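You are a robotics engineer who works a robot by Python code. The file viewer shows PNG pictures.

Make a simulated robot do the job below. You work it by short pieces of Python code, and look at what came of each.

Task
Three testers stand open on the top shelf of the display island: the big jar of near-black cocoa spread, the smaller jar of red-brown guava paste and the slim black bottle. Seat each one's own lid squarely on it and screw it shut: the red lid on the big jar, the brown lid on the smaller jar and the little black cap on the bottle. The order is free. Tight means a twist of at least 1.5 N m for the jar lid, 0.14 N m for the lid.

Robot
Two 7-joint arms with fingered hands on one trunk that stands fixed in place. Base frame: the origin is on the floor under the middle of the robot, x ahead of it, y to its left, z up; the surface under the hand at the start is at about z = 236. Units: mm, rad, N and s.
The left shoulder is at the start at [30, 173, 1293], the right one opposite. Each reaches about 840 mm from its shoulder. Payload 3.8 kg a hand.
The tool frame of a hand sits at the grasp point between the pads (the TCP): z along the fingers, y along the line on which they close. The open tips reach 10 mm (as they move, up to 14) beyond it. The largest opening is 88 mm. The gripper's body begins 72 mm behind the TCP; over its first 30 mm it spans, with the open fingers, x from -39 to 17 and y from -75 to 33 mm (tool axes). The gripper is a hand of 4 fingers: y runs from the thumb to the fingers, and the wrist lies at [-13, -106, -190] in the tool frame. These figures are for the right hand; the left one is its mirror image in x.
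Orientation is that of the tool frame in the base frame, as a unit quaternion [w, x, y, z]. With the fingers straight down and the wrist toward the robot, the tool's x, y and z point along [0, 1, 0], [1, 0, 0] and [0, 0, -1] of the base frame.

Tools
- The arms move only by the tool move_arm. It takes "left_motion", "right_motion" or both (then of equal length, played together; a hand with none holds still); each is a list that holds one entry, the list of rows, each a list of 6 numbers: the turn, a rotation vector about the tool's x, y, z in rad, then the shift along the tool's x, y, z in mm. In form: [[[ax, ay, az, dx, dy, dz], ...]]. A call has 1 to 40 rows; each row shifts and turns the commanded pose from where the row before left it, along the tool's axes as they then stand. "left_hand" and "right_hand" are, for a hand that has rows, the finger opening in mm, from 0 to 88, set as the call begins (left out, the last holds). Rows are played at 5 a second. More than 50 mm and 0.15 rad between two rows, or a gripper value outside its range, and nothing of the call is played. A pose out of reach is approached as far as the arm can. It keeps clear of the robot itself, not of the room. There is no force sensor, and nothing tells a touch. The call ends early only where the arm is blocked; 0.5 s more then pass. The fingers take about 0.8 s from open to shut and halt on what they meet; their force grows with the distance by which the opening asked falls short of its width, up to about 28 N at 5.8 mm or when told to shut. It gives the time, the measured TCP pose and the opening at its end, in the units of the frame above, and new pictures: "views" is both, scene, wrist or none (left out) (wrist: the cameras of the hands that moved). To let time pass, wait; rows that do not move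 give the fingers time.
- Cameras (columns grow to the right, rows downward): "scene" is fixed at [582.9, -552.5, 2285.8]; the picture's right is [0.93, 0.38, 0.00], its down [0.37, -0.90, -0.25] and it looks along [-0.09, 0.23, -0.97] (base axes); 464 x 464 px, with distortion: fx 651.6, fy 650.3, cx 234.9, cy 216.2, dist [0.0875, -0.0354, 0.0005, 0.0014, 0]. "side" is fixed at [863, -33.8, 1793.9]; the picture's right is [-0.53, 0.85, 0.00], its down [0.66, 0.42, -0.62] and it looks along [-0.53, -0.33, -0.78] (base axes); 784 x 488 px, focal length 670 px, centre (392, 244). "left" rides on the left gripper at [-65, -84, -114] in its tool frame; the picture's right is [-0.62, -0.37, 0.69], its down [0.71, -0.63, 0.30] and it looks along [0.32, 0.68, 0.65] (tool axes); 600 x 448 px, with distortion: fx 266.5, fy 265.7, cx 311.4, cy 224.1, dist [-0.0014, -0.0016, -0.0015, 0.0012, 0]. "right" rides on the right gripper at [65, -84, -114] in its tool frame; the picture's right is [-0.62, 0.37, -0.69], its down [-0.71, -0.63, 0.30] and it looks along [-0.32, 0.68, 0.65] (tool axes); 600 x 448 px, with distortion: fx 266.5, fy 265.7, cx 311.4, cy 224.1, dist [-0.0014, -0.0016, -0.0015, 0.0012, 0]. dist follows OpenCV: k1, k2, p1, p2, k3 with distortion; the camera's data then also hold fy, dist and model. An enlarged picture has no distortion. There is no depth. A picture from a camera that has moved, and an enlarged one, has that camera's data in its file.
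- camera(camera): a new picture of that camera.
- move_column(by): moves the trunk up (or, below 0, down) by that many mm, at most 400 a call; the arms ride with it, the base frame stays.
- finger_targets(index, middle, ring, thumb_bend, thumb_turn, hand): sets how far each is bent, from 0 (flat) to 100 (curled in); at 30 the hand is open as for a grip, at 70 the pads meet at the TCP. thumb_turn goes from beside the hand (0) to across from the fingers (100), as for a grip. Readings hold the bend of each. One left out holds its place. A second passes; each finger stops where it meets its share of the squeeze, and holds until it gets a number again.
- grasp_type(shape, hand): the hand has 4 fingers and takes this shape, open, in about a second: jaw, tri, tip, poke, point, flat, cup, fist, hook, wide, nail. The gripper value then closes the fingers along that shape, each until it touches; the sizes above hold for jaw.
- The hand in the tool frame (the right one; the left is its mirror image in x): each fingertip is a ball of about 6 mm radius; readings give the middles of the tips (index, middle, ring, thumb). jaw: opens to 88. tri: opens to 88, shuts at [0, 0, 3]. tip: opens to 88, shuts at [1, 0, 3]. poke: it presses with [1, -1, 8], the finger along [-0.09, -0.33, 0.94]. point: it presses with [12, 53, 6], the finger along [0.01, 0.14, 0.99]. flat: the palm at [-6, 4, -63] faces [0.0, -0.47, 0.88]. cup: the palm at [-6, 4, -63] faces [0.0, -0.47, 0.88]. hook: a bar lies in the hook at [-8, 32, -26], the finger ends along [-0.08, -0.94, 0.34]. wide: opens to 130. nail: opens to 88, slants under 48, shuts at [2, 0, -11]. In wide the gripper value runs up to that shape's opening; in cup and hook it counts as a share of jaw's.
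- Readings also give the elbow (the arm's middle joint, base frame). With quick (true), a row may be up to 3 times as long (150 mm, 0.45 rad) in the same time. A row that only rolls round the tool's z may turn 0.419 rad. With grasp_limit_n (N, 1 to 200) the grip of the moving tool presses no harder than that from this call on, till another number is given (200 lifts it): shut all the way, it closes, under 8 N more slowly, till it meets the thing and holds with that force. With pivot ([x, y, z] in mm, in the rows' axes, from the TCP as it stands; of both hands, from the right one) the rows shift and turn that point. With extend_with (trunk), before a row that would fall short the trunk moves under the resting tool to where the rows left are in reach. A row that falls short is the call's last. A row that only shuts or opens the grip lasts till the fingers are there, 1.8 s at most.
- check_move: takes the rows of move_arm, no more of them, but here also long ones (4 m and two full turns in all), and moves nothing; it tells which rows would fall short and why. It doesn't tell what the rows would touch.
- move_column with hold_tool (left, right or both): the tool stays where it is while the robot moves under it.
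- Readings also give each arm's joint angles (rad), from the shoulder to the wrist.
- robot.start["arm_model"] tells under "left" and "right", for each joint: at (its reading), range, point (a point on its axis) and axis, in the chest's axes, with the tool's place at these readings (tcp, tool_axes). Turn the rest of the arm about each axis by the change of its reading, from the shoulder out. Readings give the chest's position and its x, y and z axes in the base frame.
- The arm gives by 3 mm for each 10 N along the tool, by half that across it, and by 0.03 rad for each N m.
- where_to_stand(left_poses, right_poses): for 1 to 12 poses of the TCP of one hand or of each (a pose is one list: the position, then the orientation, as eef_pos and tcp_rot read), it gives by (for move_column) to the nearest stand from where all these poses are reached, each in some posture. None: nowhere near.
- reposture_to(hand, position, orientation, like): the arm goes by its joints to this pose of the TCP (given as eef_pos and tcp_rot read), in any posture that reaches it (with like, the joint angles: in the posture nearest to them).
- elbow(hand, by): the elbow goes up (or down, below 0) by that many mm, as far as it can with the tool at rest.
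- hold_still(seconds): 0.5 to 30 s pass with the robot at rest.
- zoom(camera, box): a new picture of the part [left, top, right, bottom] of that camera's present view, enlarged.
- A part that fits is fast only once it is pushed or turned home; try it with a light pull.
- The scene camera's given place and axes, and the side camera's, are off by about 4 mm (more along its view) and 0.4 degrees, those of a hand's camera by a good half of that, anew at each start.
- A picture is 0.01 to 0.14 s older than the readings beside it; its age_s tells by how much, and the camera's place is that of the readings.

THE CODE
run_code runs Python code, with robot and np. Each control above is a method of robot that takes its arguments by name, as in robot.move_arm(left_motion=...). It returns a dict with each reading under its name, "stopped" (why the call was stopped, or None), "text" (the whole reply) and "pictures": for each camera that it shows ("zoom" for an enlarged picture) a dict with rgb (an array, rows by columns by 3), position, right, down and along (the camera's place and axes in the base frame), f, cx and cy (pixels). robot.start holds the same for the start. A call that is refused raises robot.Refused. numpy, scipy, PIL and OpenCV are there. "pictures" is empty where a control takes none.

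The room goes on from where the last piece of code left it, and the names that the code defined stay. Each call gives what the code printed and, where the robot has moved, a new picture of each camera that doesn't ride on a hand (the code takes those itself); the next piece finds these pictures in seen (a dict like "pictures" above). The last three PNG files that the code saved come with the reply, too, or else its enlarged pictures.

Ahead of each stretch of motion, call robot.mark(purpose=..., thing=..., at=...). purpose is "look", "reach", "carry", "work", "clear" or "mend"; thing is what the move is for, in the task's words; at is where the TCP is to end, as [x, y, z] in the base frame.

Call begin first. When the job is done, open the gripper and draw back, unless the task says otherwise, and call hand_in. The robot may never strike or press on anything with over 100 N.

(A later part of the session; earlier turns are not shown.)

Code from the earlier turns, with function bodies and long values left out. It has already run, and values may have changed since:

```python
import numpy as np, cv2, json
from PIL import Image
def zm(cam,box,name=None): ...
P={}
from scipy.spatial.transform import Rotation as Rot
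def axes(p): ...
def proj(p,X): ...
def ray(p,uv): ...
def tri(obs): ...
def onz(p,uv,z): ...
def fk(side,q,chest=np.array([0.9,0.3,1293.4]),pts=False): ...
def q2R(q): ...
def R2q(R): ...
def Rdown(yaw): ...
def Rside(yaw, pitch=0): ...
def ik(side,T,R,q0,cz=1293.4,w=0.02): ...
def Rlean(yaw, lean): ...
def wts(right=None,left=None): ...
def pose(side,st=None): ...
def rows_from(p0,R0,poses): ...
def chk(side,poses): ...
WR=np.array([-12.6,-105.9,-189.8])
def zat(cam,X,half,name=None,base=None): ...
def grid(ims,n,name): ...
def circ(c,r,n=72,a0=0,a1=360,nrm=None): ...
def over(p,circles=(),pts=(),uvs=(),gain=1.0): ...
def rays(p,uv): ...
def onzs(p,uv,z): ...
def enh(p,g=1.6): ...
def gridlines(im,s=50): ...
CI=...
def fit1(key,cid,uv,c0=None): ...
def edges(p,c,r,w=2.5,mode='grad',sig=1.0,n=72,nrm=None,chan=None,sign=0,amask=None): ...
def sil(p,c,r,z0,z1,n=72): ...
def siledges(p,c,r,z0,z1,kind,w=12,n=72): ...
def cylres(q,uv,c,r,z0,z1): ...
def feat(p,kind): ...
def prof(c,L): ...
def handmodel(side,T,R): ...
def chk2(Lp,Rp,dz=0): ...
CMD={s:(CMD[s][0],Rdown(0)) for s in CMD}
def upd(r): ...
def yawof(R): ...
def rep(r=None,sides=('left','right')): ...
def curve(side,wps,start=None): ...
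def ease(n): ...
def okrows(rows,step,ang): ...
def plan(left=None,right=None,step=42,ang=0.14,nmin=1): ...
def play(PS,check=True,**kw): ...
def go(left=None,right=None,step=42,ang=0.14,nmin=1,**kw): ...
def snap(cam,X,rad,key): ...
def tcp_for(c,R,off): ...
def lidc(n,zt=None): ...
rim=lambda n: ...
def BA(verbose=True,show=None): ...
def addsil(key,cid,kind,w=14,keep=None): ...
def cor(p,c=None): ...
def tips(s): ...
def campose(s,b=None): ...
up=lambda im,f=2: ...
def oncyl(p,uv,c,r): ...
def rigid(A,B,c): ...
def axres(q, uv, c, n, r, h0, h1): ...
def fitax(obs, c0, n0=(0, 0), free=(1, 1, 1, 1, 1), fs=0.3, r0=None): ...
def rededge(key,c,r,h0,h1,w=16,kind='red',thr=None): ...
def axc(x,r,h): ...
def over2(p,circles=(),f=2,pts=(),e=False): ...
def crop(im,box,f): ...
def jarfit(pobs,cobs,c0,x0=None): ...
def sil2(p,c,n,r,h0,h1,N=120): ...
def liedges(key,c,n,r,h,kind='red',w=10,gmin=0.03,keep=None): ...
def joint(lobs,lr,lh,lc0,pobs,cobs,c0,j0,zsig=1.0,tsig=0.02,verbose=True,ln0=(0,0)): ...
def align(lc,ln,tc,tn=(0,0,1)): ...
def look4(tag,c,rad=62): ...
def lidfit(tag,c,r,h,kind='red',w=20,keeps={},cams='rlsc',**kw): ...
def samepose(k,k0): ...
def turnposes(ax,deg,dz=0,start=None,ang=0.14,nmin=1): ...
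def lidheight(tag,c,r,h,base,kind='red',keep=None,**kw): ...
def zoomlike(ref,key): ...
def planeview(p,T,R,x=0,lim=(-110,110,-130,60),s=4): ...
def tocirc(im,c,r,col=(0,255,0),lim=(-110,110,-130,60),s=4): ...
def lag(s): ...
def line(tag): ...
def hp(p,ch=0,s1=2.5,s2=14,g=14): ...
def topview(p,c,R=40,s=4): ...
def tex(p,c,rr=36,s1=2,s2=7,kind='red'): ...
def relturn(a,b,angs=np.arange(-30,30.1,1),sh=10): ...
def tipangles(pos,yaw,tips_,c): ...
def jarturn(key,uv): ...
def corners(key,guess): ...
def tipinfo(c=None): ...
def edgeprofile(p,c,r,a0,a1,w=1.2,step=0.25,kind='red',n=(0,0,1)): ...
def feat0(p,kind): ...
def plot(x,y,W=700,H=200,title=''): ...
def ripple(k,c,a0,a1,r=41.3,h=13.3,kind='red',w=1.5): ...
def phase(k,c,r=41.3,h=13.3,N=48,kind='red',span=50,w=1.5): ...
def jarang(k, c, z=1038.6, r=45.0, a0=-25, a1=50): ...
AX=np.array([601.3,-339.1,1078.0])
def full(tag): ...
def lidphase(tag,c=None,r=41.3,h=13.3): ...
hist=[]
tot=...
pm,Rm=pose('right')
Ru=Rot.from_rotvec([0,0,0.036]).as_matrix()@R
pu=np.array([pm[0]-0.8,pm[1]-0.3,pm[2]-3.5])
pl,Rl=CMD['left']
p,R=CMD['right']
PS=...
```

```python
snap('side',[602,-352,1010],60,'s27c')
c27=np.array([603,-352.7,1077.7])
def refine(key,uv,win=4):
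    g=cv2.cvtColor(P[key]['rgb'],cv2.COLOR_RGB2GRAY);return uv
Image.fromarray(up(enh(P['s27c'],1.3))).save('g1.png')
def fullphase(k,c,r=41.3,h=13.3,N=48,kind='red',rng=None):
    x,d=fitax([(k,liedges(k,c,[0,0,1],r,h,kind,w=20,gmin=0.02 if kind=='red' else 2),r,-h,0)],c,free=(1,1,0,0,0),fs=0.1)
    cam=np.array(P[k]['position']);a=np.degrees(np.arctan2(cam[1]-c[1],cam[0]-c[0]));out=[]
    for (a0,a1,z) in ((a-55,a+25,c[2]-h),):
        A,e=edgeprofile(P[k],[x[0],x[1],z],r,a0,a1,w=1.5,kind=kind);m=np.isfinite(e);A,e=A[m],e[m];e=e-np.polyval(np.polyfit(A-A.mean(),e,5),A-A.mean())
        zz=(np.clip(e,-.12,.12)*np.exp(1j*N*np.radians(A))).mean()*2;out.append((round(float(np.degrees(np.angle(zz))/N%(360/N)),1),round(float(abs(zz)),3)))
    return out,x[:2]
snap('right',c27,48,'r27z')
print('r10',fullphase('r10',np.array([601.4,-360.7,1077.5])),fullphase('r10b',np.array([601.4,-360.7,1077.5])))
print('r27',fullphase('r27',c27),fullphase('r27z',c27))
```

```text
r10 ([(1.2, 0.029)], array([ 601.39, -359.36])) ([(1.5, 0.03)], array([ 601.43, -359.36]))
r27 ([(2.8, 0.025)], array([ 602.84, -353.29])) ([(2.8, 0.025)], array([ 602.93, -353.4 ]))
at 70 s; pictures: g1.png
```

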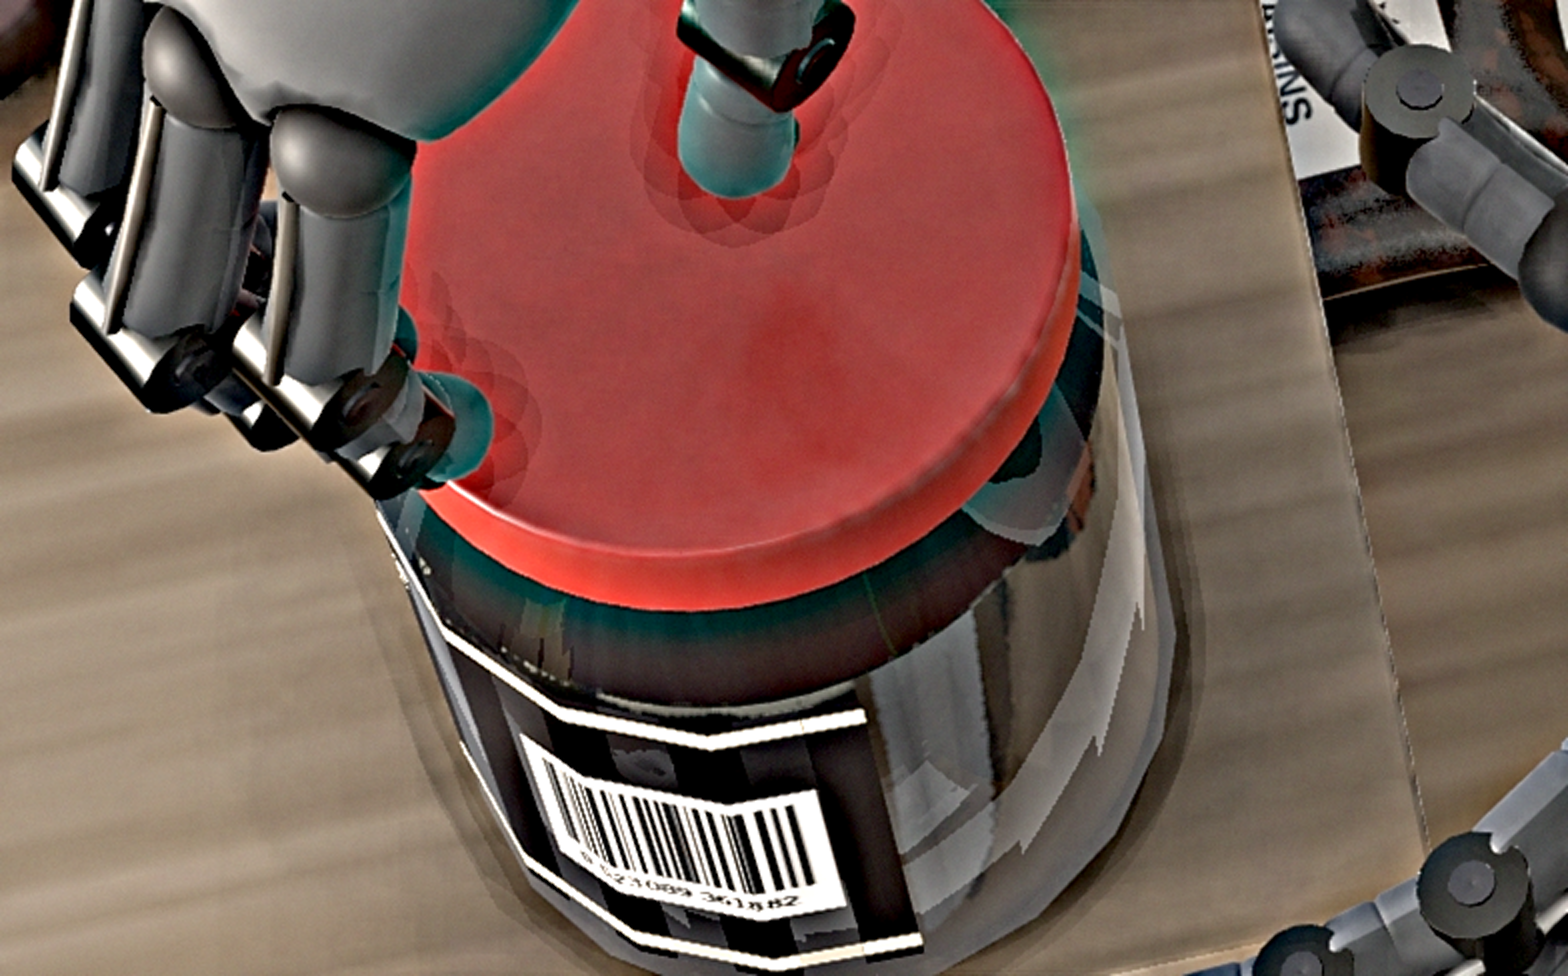

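```python
def angs(key,uv,c,z=1038.6):
    B=onzs(cor(P[key]),uv,z);d=B[:,:2]-np.array(c[:2]);return np.degrees(np.arctan2(d[:,1],d[:,0])).round(1),np.linalg.norm(d,axis=1).round(1)
print('start',angs('sd_big',np.array([(497,316),(447,349),(378,365),(312,358),(258,326)],float),[600.5,-333.4]))
print('10',angs('s10b',np.array([(856,705),(730,726),(610,704),(515,640)])/2,[601.4,-360.5]))
print('27',angs('s27c',np.array([(864,716),(711,743),(563,714),(447,634)])/2,[603,-353]))
for t,c in(('10',[601.4,-360.7,1077.5]),('27',c27)):
    k='s'+t;x,d=fitax([(k,liedges(k,np.array(c),[0,0,1],41.3,13.3,w=16,keep=lambda u,v:u>300 and v>200),41.3,-13.3,0)],np.array([c[0],c[1],1077.3]),free=(1,1,0,0,0));print(t,x[:2])
    print(angs(*{'10':('s10b',np.array([(856,705),(730,726),(610,704),(515,640)])/2),'27':('s27c',np.array([(864,716),(711,743),(563,714),(447,634)])/2)}[t],x))
```

```text
start (array([ 79.9,  59.6,  35.5,  12.5, -10.4]), array([45.5, 45.2, 44.8, 45.4, 45.6]))
10 (array([ 54.8,  32.2,   9.8, -12.6]), array([45.4, 45.1, 45.2, 45.2]))
27 (array([ 54.7,  32.6,  10.1, -12.4]), array([46. , 45.8, 45.6, 45.4]))
10 [ 601.48 -360.34]
(array([ 54.8,  32.1,   9.6, -12.9]), array([45.2, 44.9, 45.1, 45.1]))
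27 [ 603.37 -352.23]
(array([ 54.6,  32. ,   9.2, -13.4]), array([45.1, 45.1, 45.1, 45.2]))
at 70 s; pictures: none, as the robot has not moved
```

```python
br=CI['brown'];sm=CI['small'];bo=CI['bot'];BIG=np.array([603,-353,1078.])
snap('right',br[:3],50,'r28_brown');snap('scene',[494,-423,1020],50,'c28_small');snap('left',[494,-423,1020],60,'l28_small')
ims=[over(P['r28_brown'],lidc('brown')),over(P['c28_small'],rim('small'))]
def Rtilt(yaw,roll=3,pitch=1.2): return Rdown(yaw)@Rot.from_rotvec([0,np.radians(roll),0]).as_matrix()@Rot.from_rotvec([-np.radians(pitch),0,0]).as_matrix()
Rb=Rtilt(-46); print('tip heights',[round(float((Rb@np.array(t))[2]),1) for t in ([5,36,4.6],[-9,37,3.6],[-23,34,0.4],[0,-43,2.8])])
pb=tcp_for([br[0],br[1],0],Rb,[-4,-3,0]);pb[2]=968.0
RLs=Rside(-62,4);pLs=tcp_for([sm[0],sm[1],1005],RLs,[0,1,-12])
pl,Rl=CMD['left']
Lw=[(np.array([505,-290,1016]),Rside(-62,4)),(pLs-85*RLs[:,2],RLs),(pLs-45*RLs[:,2],RLs),(pLs,RLs)]
Rw=[([606,-430,1112],Rtilt(-28,1.5,0.6)),([pb[0]+2,pb[1]+14,1075],Rtilt(-43)),(pb+[0,0,40],Rb),(pb,Rb)]
PS=plan(left=Lw,right=Rw,step=32)
d2=lambda a,b:int(np.linalg.norm(np.array(a[:2])-np.array(b[:2])))
for (p,R),(q,Q) in zip(PS['right'],PS['left']):
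    cam=p+R@[65,-84,-114];w=p+R@WR;th=p+R@[0,-52,0]
    fl=[q+Q@np.array(v) for v in([0,62,0],[0,62,-20],[0,58,-38])];tl=q+Q@[0,-56,0]
    print(p.round(0),round(yawof(R)),'cam-big',d2(cam,BIG),int(cam[2]),'th-big',d2(th,BIG),'wrist-bot',d2(w,bo),int(w[2]),'| L',q.round(0),'f-big',min(d2(f,BIG) for f in fl),'f/t-small',d2(q+Q@[0,56,0],sm),d2(tl,sm))
print(robot.check_move(**{s+'_motion':[rows_from(*CMD[s],PS[s])] for s in PS})['text'])
grid(ims,2,'g1.png')
```

```text
tip heights [-3.6, -3.3, -0.9, -3.7]
[ 620. -361. 1103.] -15 cam-big 89 1217 th-big 33 wrist-bot 206 1292 | L [ 575. -300. 1023.] f-big 86 f/t-small 198 100
[ 616. -378. 1108.] -18 cam-big 77 1221 th-big 37 wrist-bot 193 1296 | L [ 558. -295. 1021.] f-big 88 f/t-small 191 102
[ 611. -403. 1111.] -23 cam-big 61 1225 th-big 49 wrist-bot 175 1299 | L [ 534. -291. 1019.] f-big 92 f/t-small 182 105
[ 606. -427. 1112.] -28 cam-big 47 1226 th-big 66 wrist-bot 158 1300 | L [ 514. -290. 1017.] f-big 98 f/t-small 174 110
[ 602. -454. 1109.] -32 cam-big 40 1223 th-big 85 wrist-bot 139 1296 | L [ 497. -292. 1015.] f-big 103 f/t-small 166 114
[ 598. -482. 1100.] -37 cam-big 47 1214 th-big 108 wrist-bot 118 1286 | L [ 480. -307. 1014.] f-big 100 f/t-small 146 109
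[ 595. -505. 1086.] -41 cam-big 61 1201 th-big 127 wrist-bot 101 1273 | L [ 466. -331. 1012.] f-big 96 f/t-small 120 101
[ 593. -518. 1071.] -44 cam-big 70 1186 th-big 137 wrist-bot 93 1258 | L [ 459. -355. 1010.] f-big 93 f/t-small 96 94
[ 592. -525. 1048.] -45 cam-big 75 1163 th-big 143 wrist-bot 88 1234 | L [ 464. -374. 1009.] f-big 84 f/t-small 77 82
[ 591. -530. 1020.] -46 cam-big 79 1135 th-big 147 wrist-bot 85 1206 | L [ 477. -394. 1007.] f-big 72 f/t-small 64 65
[ 591. -530.  994.] -46 cam-big 79 1109 th-big 147 wrist-bot 85 1180 | L [ 488. -414. 1006.] f-big 68 f/t-small 56 57
[ 591. -530.  977.] -46 cam-big 79 1092 th-big 147 wrist-bot 85 1163 | L [ 495. -428. 1005.] f-big 68 f/t-small 55 57
[ 591. -530.  968.] -46 cam-big 79 1083 th-big 147 wrist-bot 85 1154 | L [ 498. -434. 1004.] f-big 68 f/t-small 56 58
every row is in reach
left fingertips at the last pose, as now bent (base frame): [[553.0, -394.0, 1010.0], [554.0, -394.0, 996.0], [552.0, -390.0, 983.0], [434.0, -457.0, 1005.0]]
right fingertips at the last pose, as now bent (base frame): [[611.0, -542.0, 968.0], [601.0, -552.0, 967.0], [591.0, -562.0, 969.0], [577.0, -513.0, 966.0]]
at 70 s; pictures: scene, side, g1.png
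```

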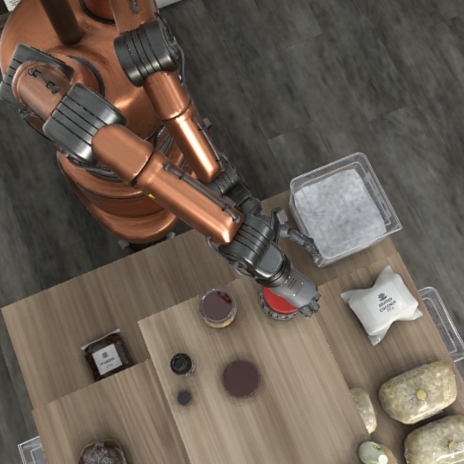

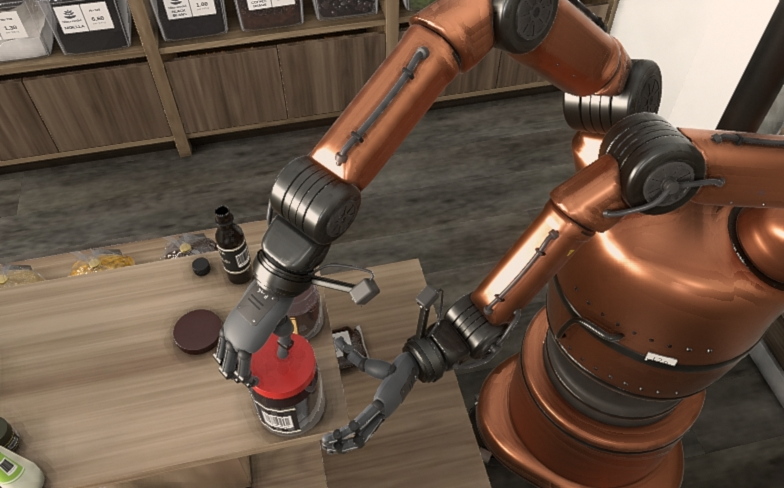

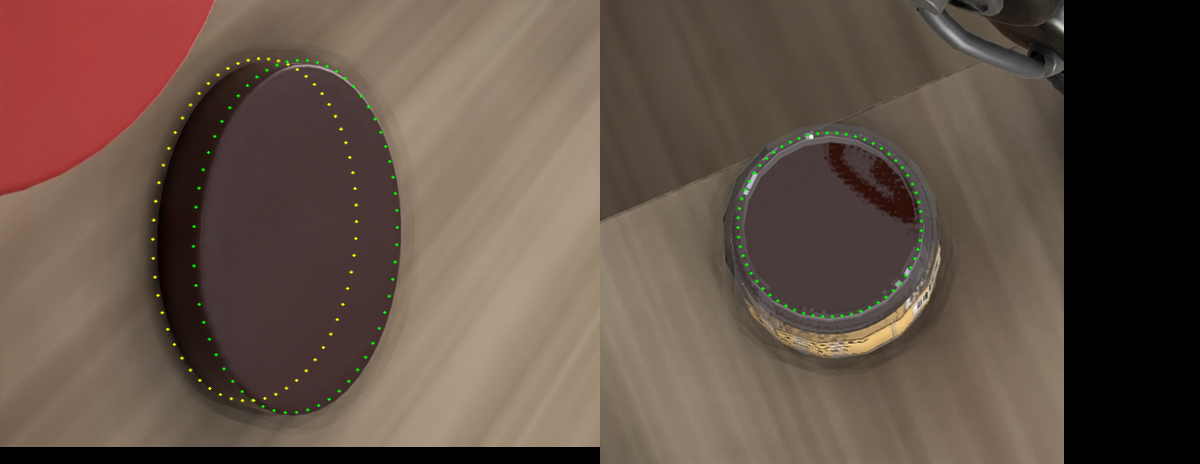

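```python
import inspect
for s in PS:
    print(s)
    for p,R in PS[s]: print(p.round(0), round(yawof(R),1) if s=='right' else R[:,2].round(2))
```

```text
left
[ 575. -300. 1023.] [ 0.48 -0.87 -0.05]
[ 558. -295. 1021.] [ 0.48 -0.88 -0.06]
[ 534. -291. 1019.] [ 0.47 -0.88 -0.06]
[ 514. -290. 1017.] [ 0.47 -0.88 -0.07]
[ 497. -292. 1015.] [ 0.47 -0.88 -0.07]
[ 480. -307. 1014.] [ 0.47 -0.88 -0.07]
[ 466. -331. 1012.] [ 0.47 -0.88 -0.07]
[ 459. -355. 1010.] [ 0.47 -0.88 -0.07]
[ 464. -374. 1009.] [ 0.47 -0.88 -0.07]
[ 477. -394. 1007.] [ 0.47 -0.88 -0.07]
[ 488. -414. 1006.] [ 0.47 -0.88 -0.07]
[ 495. -428. 1005.] [ 0.47 -0.88 -0.07]
[ 498. -434. 1004.] [ 0.47 -0.88 -0.07]
right
[ 620. -361. 1103.] -15.0
[ 616. -378. 1108.] -18.1
[ 611. -403. 1111.] -22.8
[ 606. -427. 1112.] -27.5
[ 602. -454. 1109.] -32.3
[ 598. -482. 1100.] -36.8
[ 595. -505. 1086.] -40.7
[ 593. -518. 1071.] -43.6
[ 592. -525. 1048.] -45.2
[ 591. -530. 1020.] -45.9
[ 591. -530.  994.] -46.1
[ 591. -530.  977.] -46.1
[ 591. -530.  968.] -46.1
at 70 s; pictures: none, as the robot has not moved
```

```python
a=robot.camera(camera='side')['pictures']['side']; b=robot.camera(camera='scene')['pictures']['scene']
from PIL import Image
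Image.fromarray(a['rgb']).save('a.png'); Image.fromarray(b['rgb']).resize((928,928)).save('b.png')
```

```text
at 70 s; pictures: a.png, b.png
```

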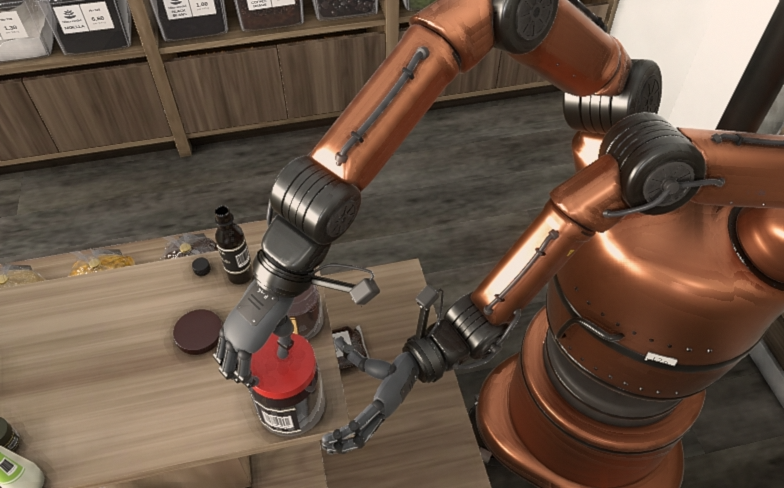

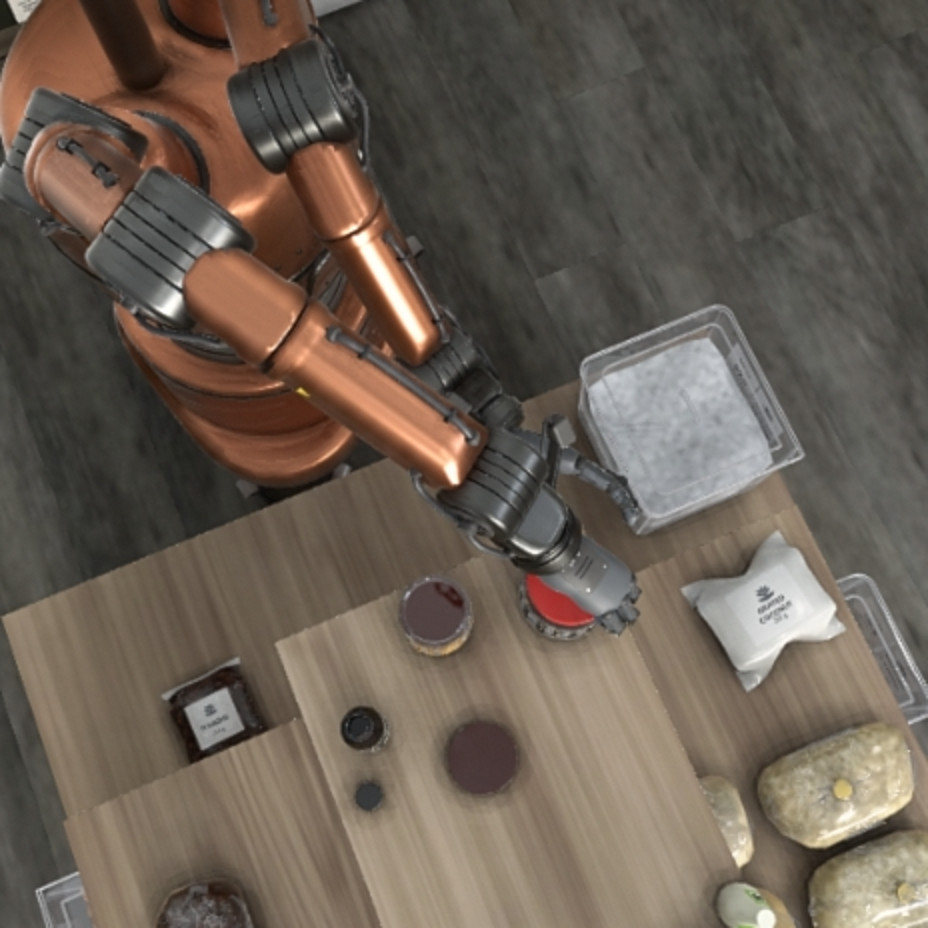

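```python
robot.mark(purpose='reach',thing='brown lid (right hand) and smaller jar (left hand)',at=[float(v) for v in pb])
r=play(PS,right_hand=84,left_hand=100); rep(r)
snap('right',br-[0,0,5],70,'r50');snap('left',sm-[0,0,35],75,'l50');snap('side',sm-[0,0,35],80,'s50');snap('side',br,70,'s50b')
grid([over(P['r50'],lidc('brown'),gain=1.4),over(P['l50'],rim('small'),gain=1.4),over(P['s50'],rim('small'),gain=1.4),over(P['s50b'],lidc('brown'),gain=1.4)],2,'g1.png')
tipinfo(br)
```

```text
t 73.3 stopped: None
left [ 499.5 -433.3 1004. ] err [ 1.1  1.  -0.2] rot err(base) [-0.0017  0.0038  0.0017] w 100.2 bend [27.0, 26.0, 25.0, 6.0, 98.0]
   tips [[-5.1, 55.5, -0.7], [8.7, 55.9, -0.2], [23.0, 55.7, -5.0], [-0.3, -55.8, -1.9]] q [-1.114, 1.723, -0.318, 0.918, 0.941, -0.819, 1.021] elbow [178.7, -114.2, 1178.8]
right [ 591.5 -529.9  970. ] err [0.2 0.3 2. ] rot err(base) [ 0.0021 -0.0009  0.0085] w 86.4 bend [31.0, 32.0, 32.0, 33.0, 98.0]
   tips [[5.0, 48.3, 3.4], [-9.2, 47.6, 4.1], [-23.4, 49.0, -0.1], [0.1, -48.9, 2.0]] q [0.3, 0.864, -0.436, 1.194, -0.279, 0.288, 0.51] elbow [280.0, -323.0, 1303.4]
chest [0.8, -1.3, 1162.2]
Traceback (most recent call last):
  File "code76", line 3, in <module>
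    snap('right',br-[0,0,5],70,'r50');snap('left',sm-[0,0,35],75,'l50');snap('side',sm-[0,0,35],80,'s50');snap('side',br,70,'s50b')
                 ~~^~~~~~~~
TypeError: unsupported operand type(s) for -: 'list' and 'list'
at 73 s; pictures: scene, side
```

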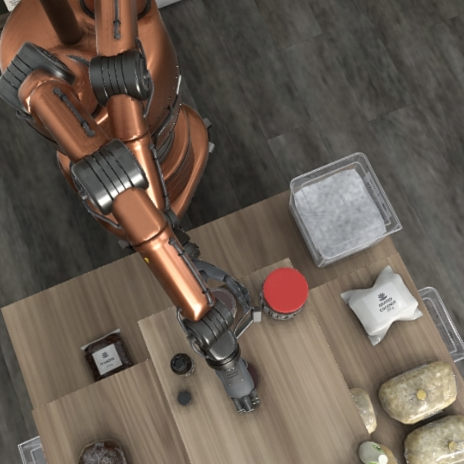

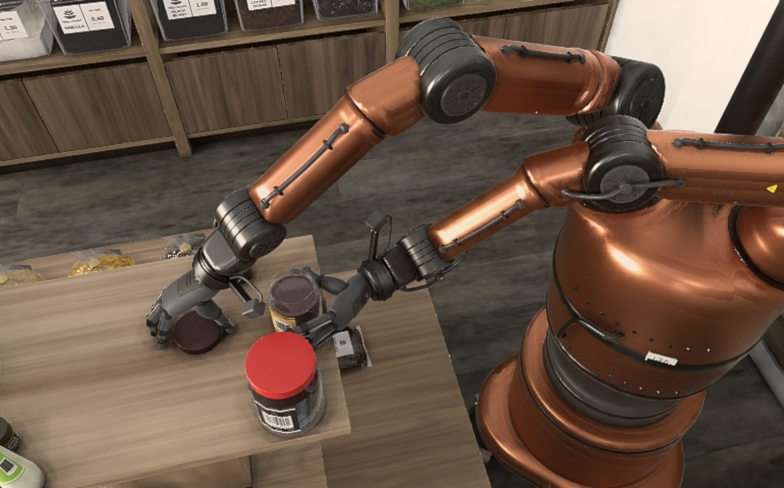

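```python
br=np.array(CI['brown'][:3]);sm=np.array(CI['small'][:3])
snap('right',br-[0,0,5],70,'r50');snap('left',sm-[0,0,35],75,'l50');snap('side',sm-[0,0,35],80,'s50');snap('side',br,70,'s50b')
grid([over(P['r50'],lidc('brown'),gain=1.4),over(P['l50'],rim('small'),gain=1.4),over(P['s50'],rim('small'),gain=1.4),over(P['s50b'],lidc('brown'),gain=1.4)],2,'g1.png')
tipinfo(br)
T,R=pose('left');print('jar in left tool',R.T@(np.r_[sm[:2],T[2]]-T))
```

```text
tips ang [-35. -51. -66. 129.] rad [52.2 50.8 55.4 46.1] z [967.8 966.4 969.8 967. ] lid in tool [-4.2 -2.9 -2.2] w 86.4 chest z 1162.2
jar in left tool [  0.81378761  -0.39078867 -11.56546802]
at 73 s; pictures: g1.png
```

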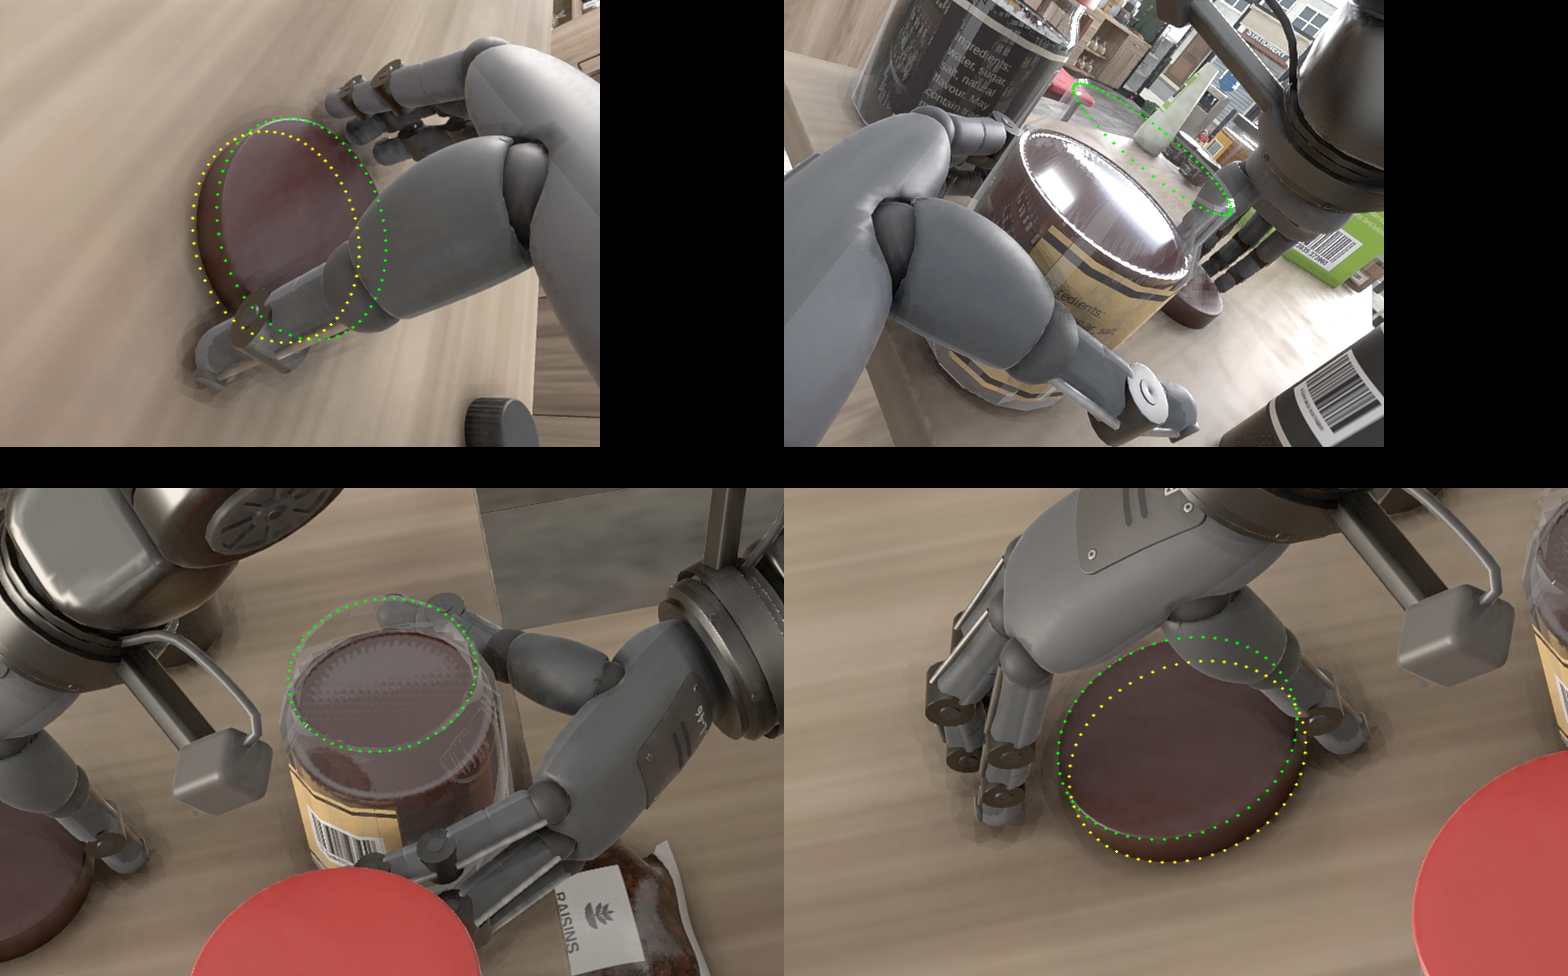

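```python
robot.mark(purpose='reach',thing='brown lid and smaller jar: close the fingers',at=[float(v) for v in CMD['right'][0]])
r=play({s:[CMD[s]] for s in CMD},left_hand=0,right_hand=0); rep(r)
snap('right',br-[0,0,5],70,'r51');snap('left',sm-[0,0,35],75,'l51');snap('side',sm-[0,0,35],80,'s51');snap('side',br,70,'s51b')
grid([over(P['r51'],lidc('brown'),gain=1.4),over(P['l51'],rim('small'),gain=1.4),over(P['s51'],rim('small'),gain=1.4),over(P['s51b'],lidc('brown'),gain=1.4)],2,'g1.png')
tipinfo(br)
```

```text
t 75.5 stopped: None
left [ 498.2 -432.9 1005.4] err [-0.2  1.4  1.2] rot err(base) [-0.0014 -0.0014  0.0046] w 71.5 bend [38.0, 42.0, 42.0, 36.0, 98.0]
   tips [[-4.8, 39.8, 4.2], [9.0, 37.3, 3.7], [22.8, 38.2, -0.1], [0.1, -37.4, 4.2]] q [-1.115, 1.723, -0.318, 0.918, 0.941, -0.82, 1.021] elbow [178.5, -115.1, 1180.9]
right [ 593.4 -528.9  970.9] err [2.1 1.3 2.9] rot err(base) [ 0.0021 -0.0009  0.0085] w 63.0 bend [42.0, 41.0, 45.0, 45.0, 99.0]
   tips [[5.3, 36.7, 4.6], [-10.4, 38.0, 2.7], [-23.4, 33.6, 0.0], [1.0, -36.2, 3.4]] q [0.302, 0.866, -0.435, 1.19, -0.279, 0.291, 0.508] elbow [280.0, -323.0, 1303.4]
chest [0.9, -1.1, 1162.1]
    tips ang [-29. -51. -70. 121.] rad [42.1 41.8 40.9 33.4] z [967.3 968.4 970.3 966.8] lid in tool [-6.3 -3.5 -1.5] w 63.0 chest z 1162.1
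at 76 s; pictures: scene, side, g1.png
```

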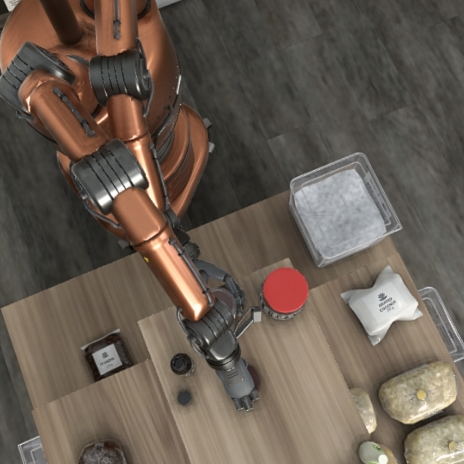

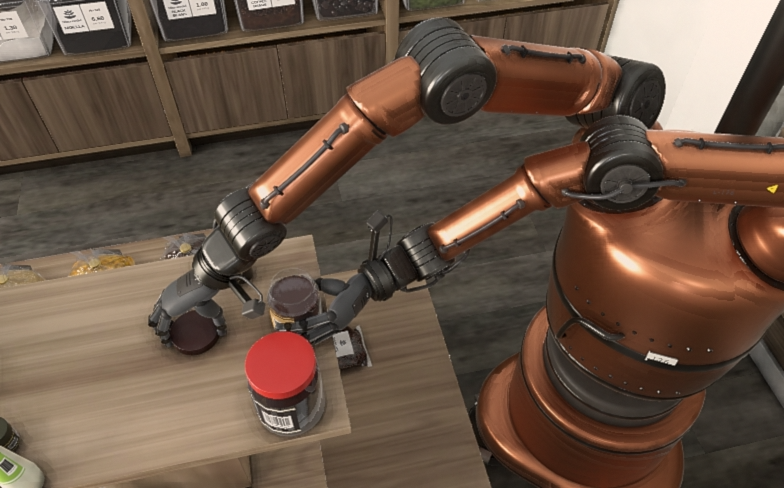

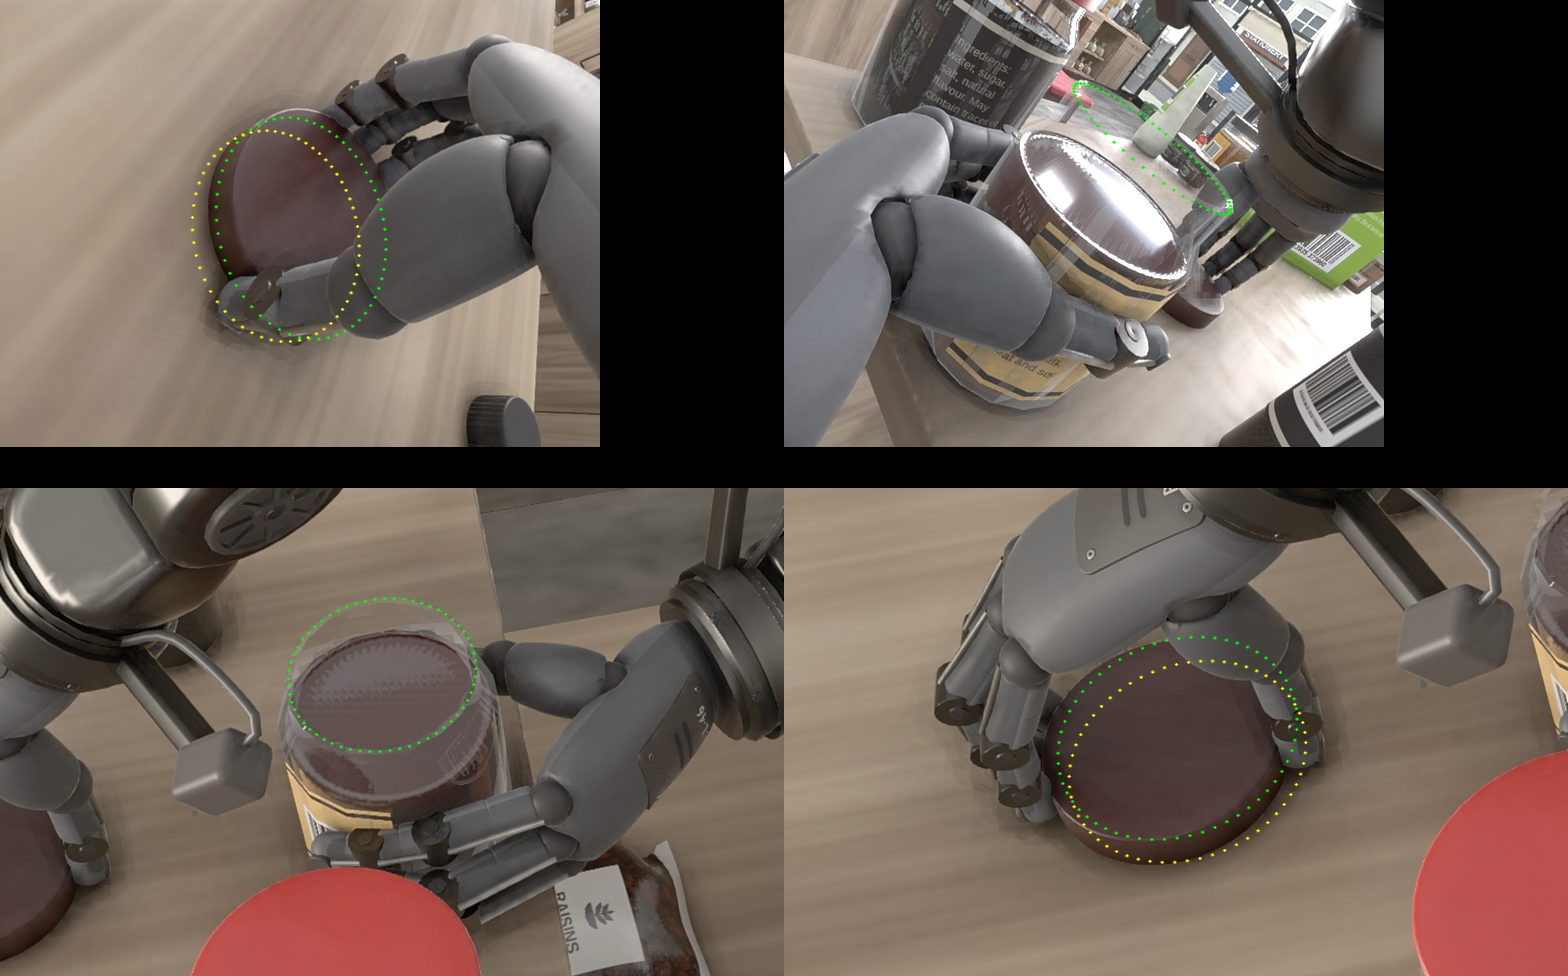

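```python
c=br+[3,-3,0]
for it in range(2):
    obs=[(k,liedges(k,c,[0,0,1],33.8,13,'dark',w=14,gmin=2)) for k in ['r51','s51b']]
    x,d=fitax([(k,u,33.8,-13,0) for k,u in obs],c,fs=0.15); print(x,d); c=x[:3]
grid([up(over(P[k],[axc(x,33.8,0),axc(x,33.8,-13)],uvs=u,gain=1.6),1) for k,u in obs],2,'g1.png')
T,R=pose('right'); print(R.T@(x[:3]-T))
```

```text
[ 588.84 -535.22  970.52   -5.66    2.15    0.  ] [('r51', 1.28, -0.33), ('s51b', 0.54, 0.15)]
[ 588.78 -535.46  970.22   -7.46    3.84    0.  ] [('r51', 1.16, -0.15), ('s51b', 0.54, 0.17)]
[-7.9181451   1.43733991  0.27826643]
at 76 s; pictures: g1.png
```

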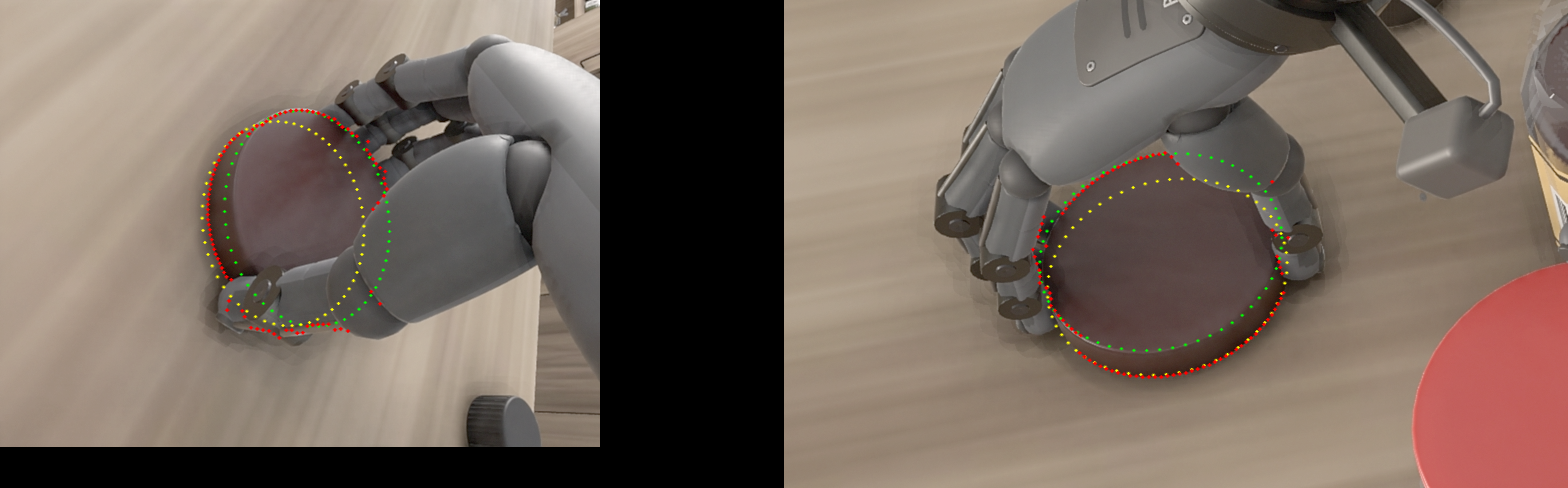

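```python
K={'r51':lambda u,v:(u<322 and v<272) or (160<v<200 and u>372),'s51b':lambda u,v:(v>290 and u>285) or (v<200 and 280<u<380)}
obs=[(k,liedges(k,c,[0,0,1],33.8,13,'dark',w=14,gmin=2,keep=K[k])) for k in K]
x,d=fitax([(k,u,33.8,-13,0) for k,u in obs],c,fs=0.15); print(x,d)
x2,d=fitax([(k,u,33.8,-13,0) for k,u in obs],np.r_[c[:2],972],fs=0.15,free=(1,1,0,0,0)); print(x2,d)
grid([up(over(P[k],[axc(x,33.8,0),axc(x,33.8,-13)],uvs=u,gain=1.6),1) for k,u in obs],2,'g1.png')
T,R=pose('right'); print(R.T@(x[:3]-T), R.T@(x2[:3]-T)); tipinfo(x2[:3])
```

```text
[ 588.97 -535.72  969.84   -3.46    1.12    0.  ] [('r51', 1.15, -0.74), ('s51b', 0.34, 0.18)]
[ 589.4  -534.29  972.      0.      0.      0.  ] [('r51', 1.6, -1.49), ('s51b', 0.28, 0.15)]
[-7.98540476  1.7483227   0.66149723] [-6.56092982  1.07154642 -1.43808488]
    tips ang [-27. -51. -73. 123.] rad [37.7 37.2 36.6 38. ] z [967.3 968.4 970.3 966.8] lid in tool [-6.6  1.1 -1.4] w 63.0 chest z 1162.1
at 76 s; pictures: g1.png
```

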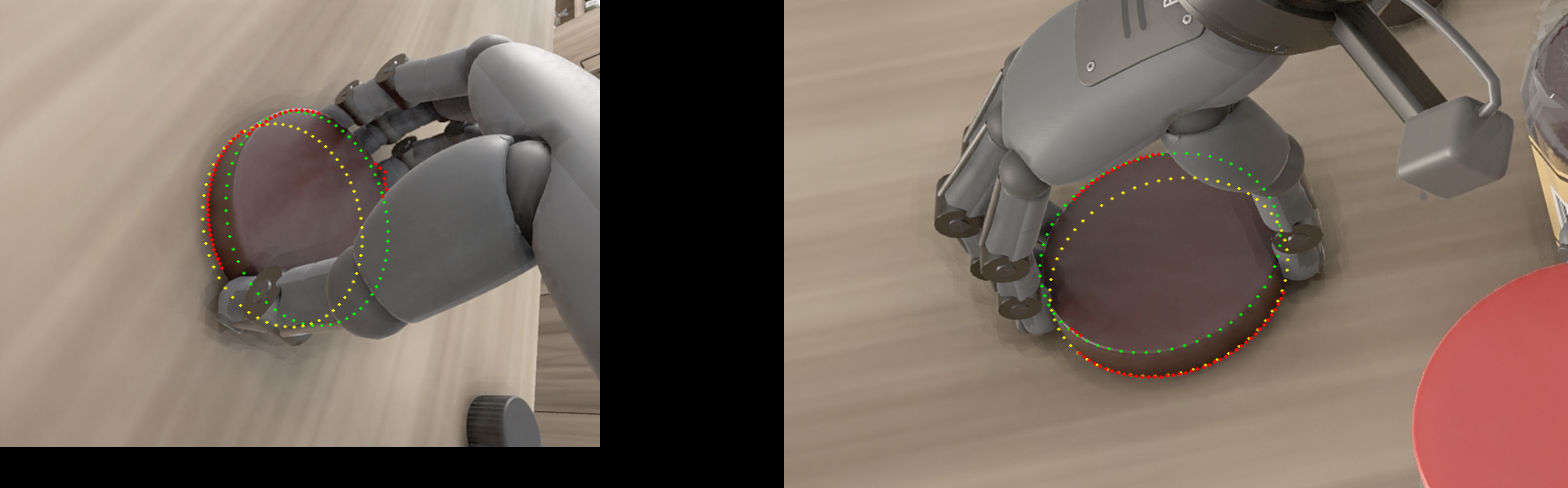

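```python
offB=np.array([-4.9,1.2,-3.4])   # lid top centre in commanded tool frame
p0,R0=CMD['right']; print(R0.T@(x2[:3]-p0))
offB=R0.T@(x2[:3]-p0)
Rh=Rtilt(10); ph=tcp_for([sm[0],sm[1],1072.0],Rh,offB)
W=[(p0+[0,0,45],Rtilt(-44)),(np.array([574,-508,1062]),Rtilt(-30)),(np.array([530,-459,1080]),Rtilt(-6)),(ph,Rh)]
PS=plan(right=W,step=36,ang=0.14)
for p,R in PS['right']: print((p+R@offB).round(0),round(yawof(R)))
print(robot.check_move(right_motion=[rows_from(*CMD['right'],PS['right'])])['text'])
```

```text
[-4.0297088   1.69859086 -4.18202206]
[ 589. -534.  985.] -46
[ 589. -534. 1010.] -45
[ 586. -530. 1040.] -40
[ 576. -516. 1063.] -32
[ 566. -503. 1072.] -24
[ 554. -489. 1079.] -17
[ 541. -474. 1083.] -11
[ 527. -459. 1084.] -4
[ 511. -442. 1080.] 3
[ 500. -429. 1075.] 8
[ 494. -423. 1072.] 10
every row is in reach
right fingertips at the last pose, as now bent (base frame): [[528.0, -408.0, 1067.0], [532.0, -422.0, 1067.0], [530.0, -437.0, 1069.0], [457.0, -424.0, 1066.0]]
at 76 s; pictures: scene, side
```

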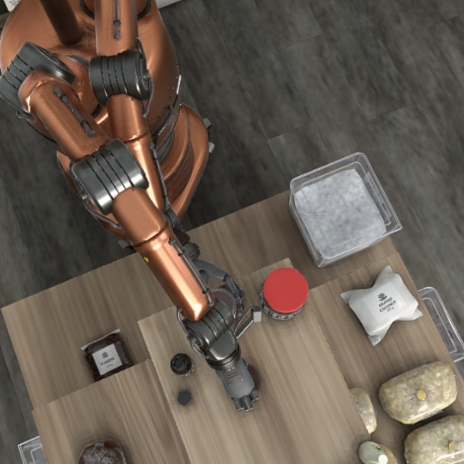

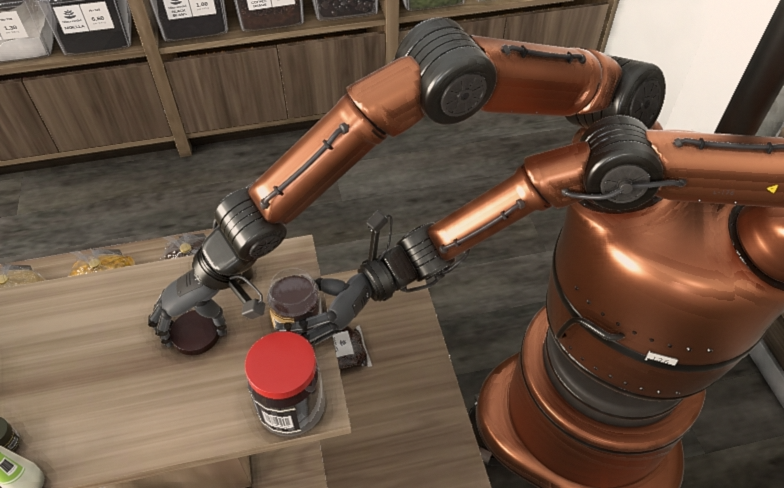

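```python
robot.mark(purpose='carry',thing='brown lid onto the smaller jar',at=[float(v) for v in ph])
r=play(PS); rep(r)
c=np.array([sm[0],sm[1],1072.]); look4('52',c,58); tipinfo(c)
grid([over(P[k+'52'],[(c,33.8),(c-[0,0,13],33.8)]+rim('small'),gain=1.5) for k in 'rlsc'],2,'g1.png')
```

```text
t 78.2 stopped: None
left [ 497.8 -433.2 1005.4] err [-0.6  1.1  1.2] rot err(base) [-0.0019  0.0006  0.0028] w 71.5 bend [37.0, 43.0, 42.0, 36.0, 99.0]
   tips [[-3.7, 41.1, 3.8], [9.0, 36.1, 4.1], [23.3, 36.6, -0.8], [-0.2, -38.6, 4.1]] q [-1.115, 1.723, -0.318, 0.918, 0.939, -0.82, 1.023] elbow [178.5, -115.1, 1180.9]
right [ 492.1 -419.1 1069.6] err [0.7 0.3 1.6] rot err(base) [-0.0017  0.0005  0.0017] w 64.2 bend [43.0, 41.0, 46.0, 44.0, 99.0]
   tips [[5.4, 35.3, 3.5], [-9.2, 37.3, 3.2], [-22.7, 32.8, 0.4], [0.2, -36.1, 2.0]] q [1.0, 0.405, 0.545, 1.674, 0.009, 0.483, -0.843] elbow [130.3, -381.8, 1389.2]
chest [0.9, -1.0, 1162.1]
    tips ang [  26.    3.  -20. -177.] rad [35.9 36.8 36.8 37.2] z [1067.1 1066.7 1068.7 1066.9] lid in tool [-4.2  0.9 -2.6] w 64.2 chest z 1162.1
at 78 s; pictures: scene, side, g1.png
```

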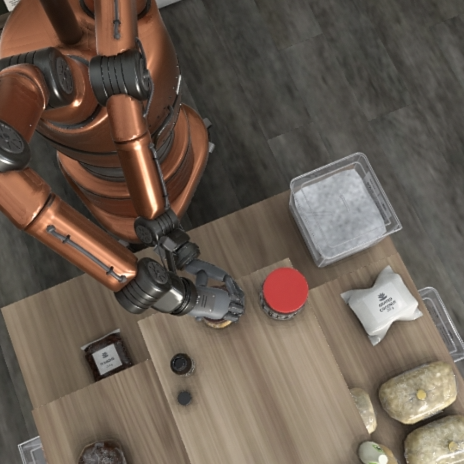

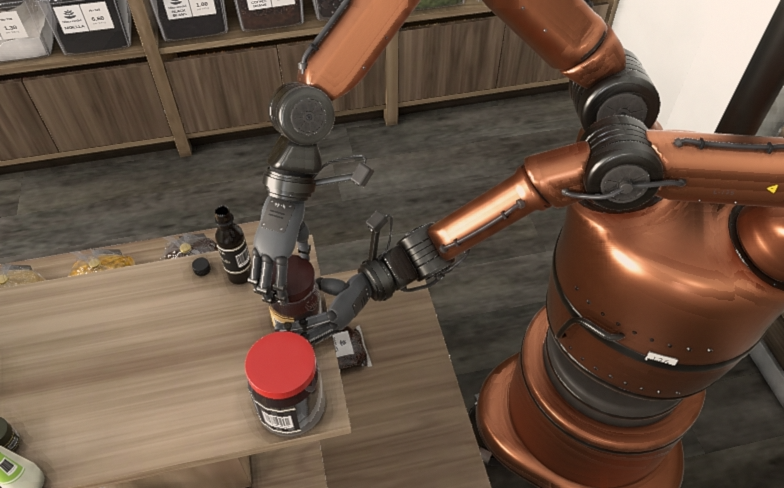

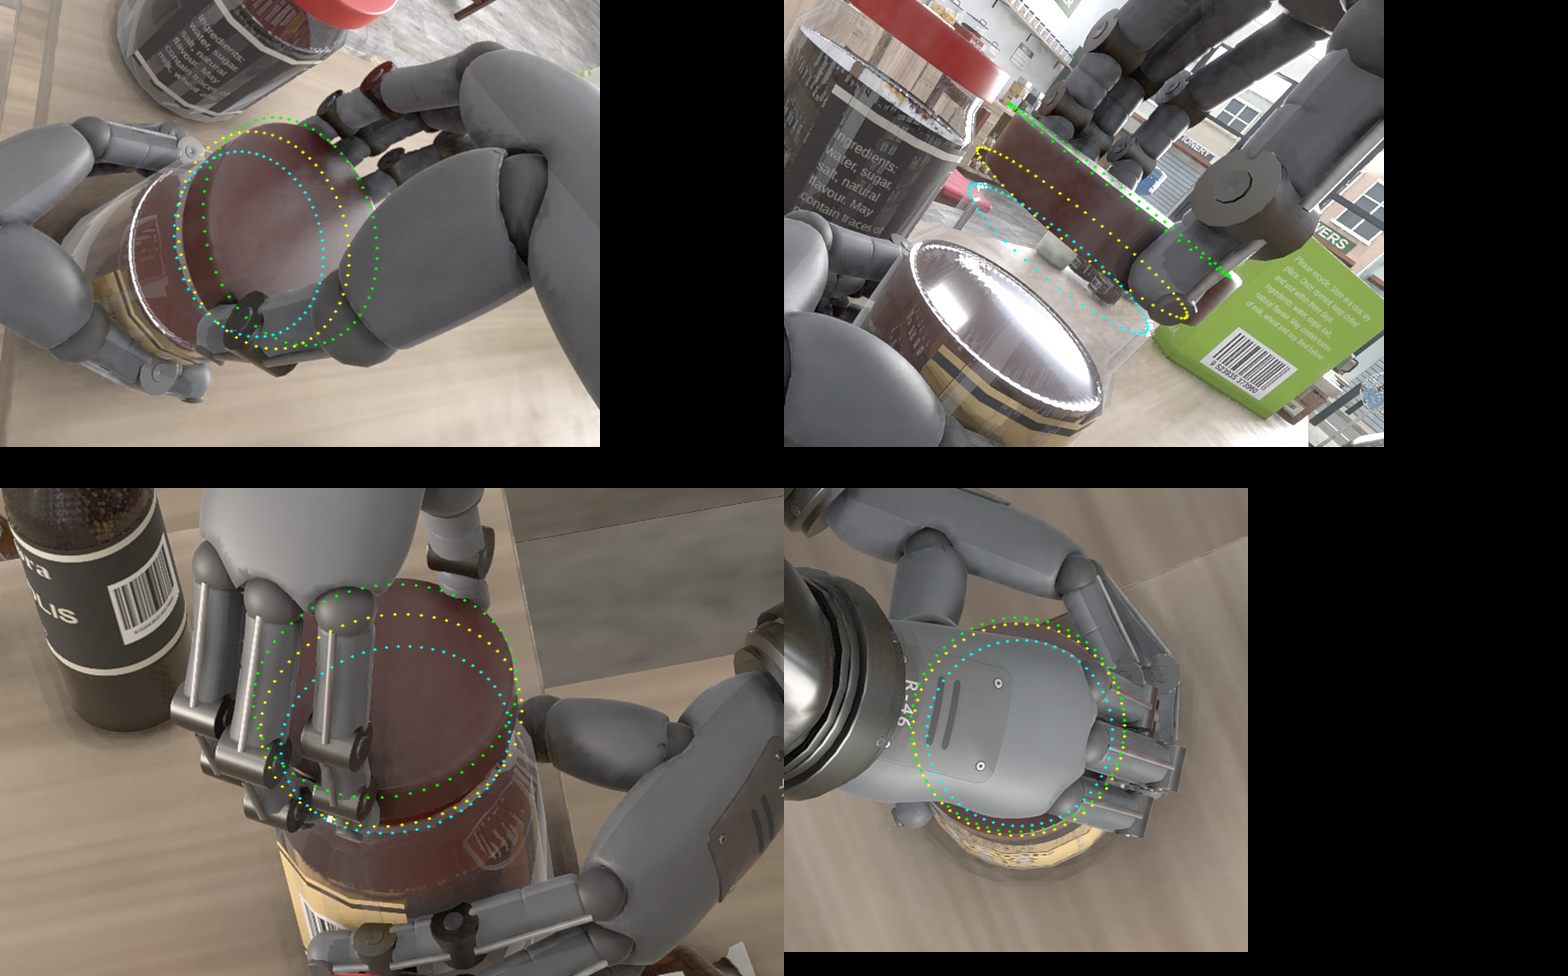

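```python
Image.fromarray(up(enh(P['l52'],1.1),2)).save('a.png'); Image.fromarray(up(enh(P['r52'],1.4),2)).save('b.png'); Image.fromarray(up(enh(P['s52'],1.6),2)).save('c.png')
```

```text
at 78 s; pictures: a.png, b.png, c.png
```

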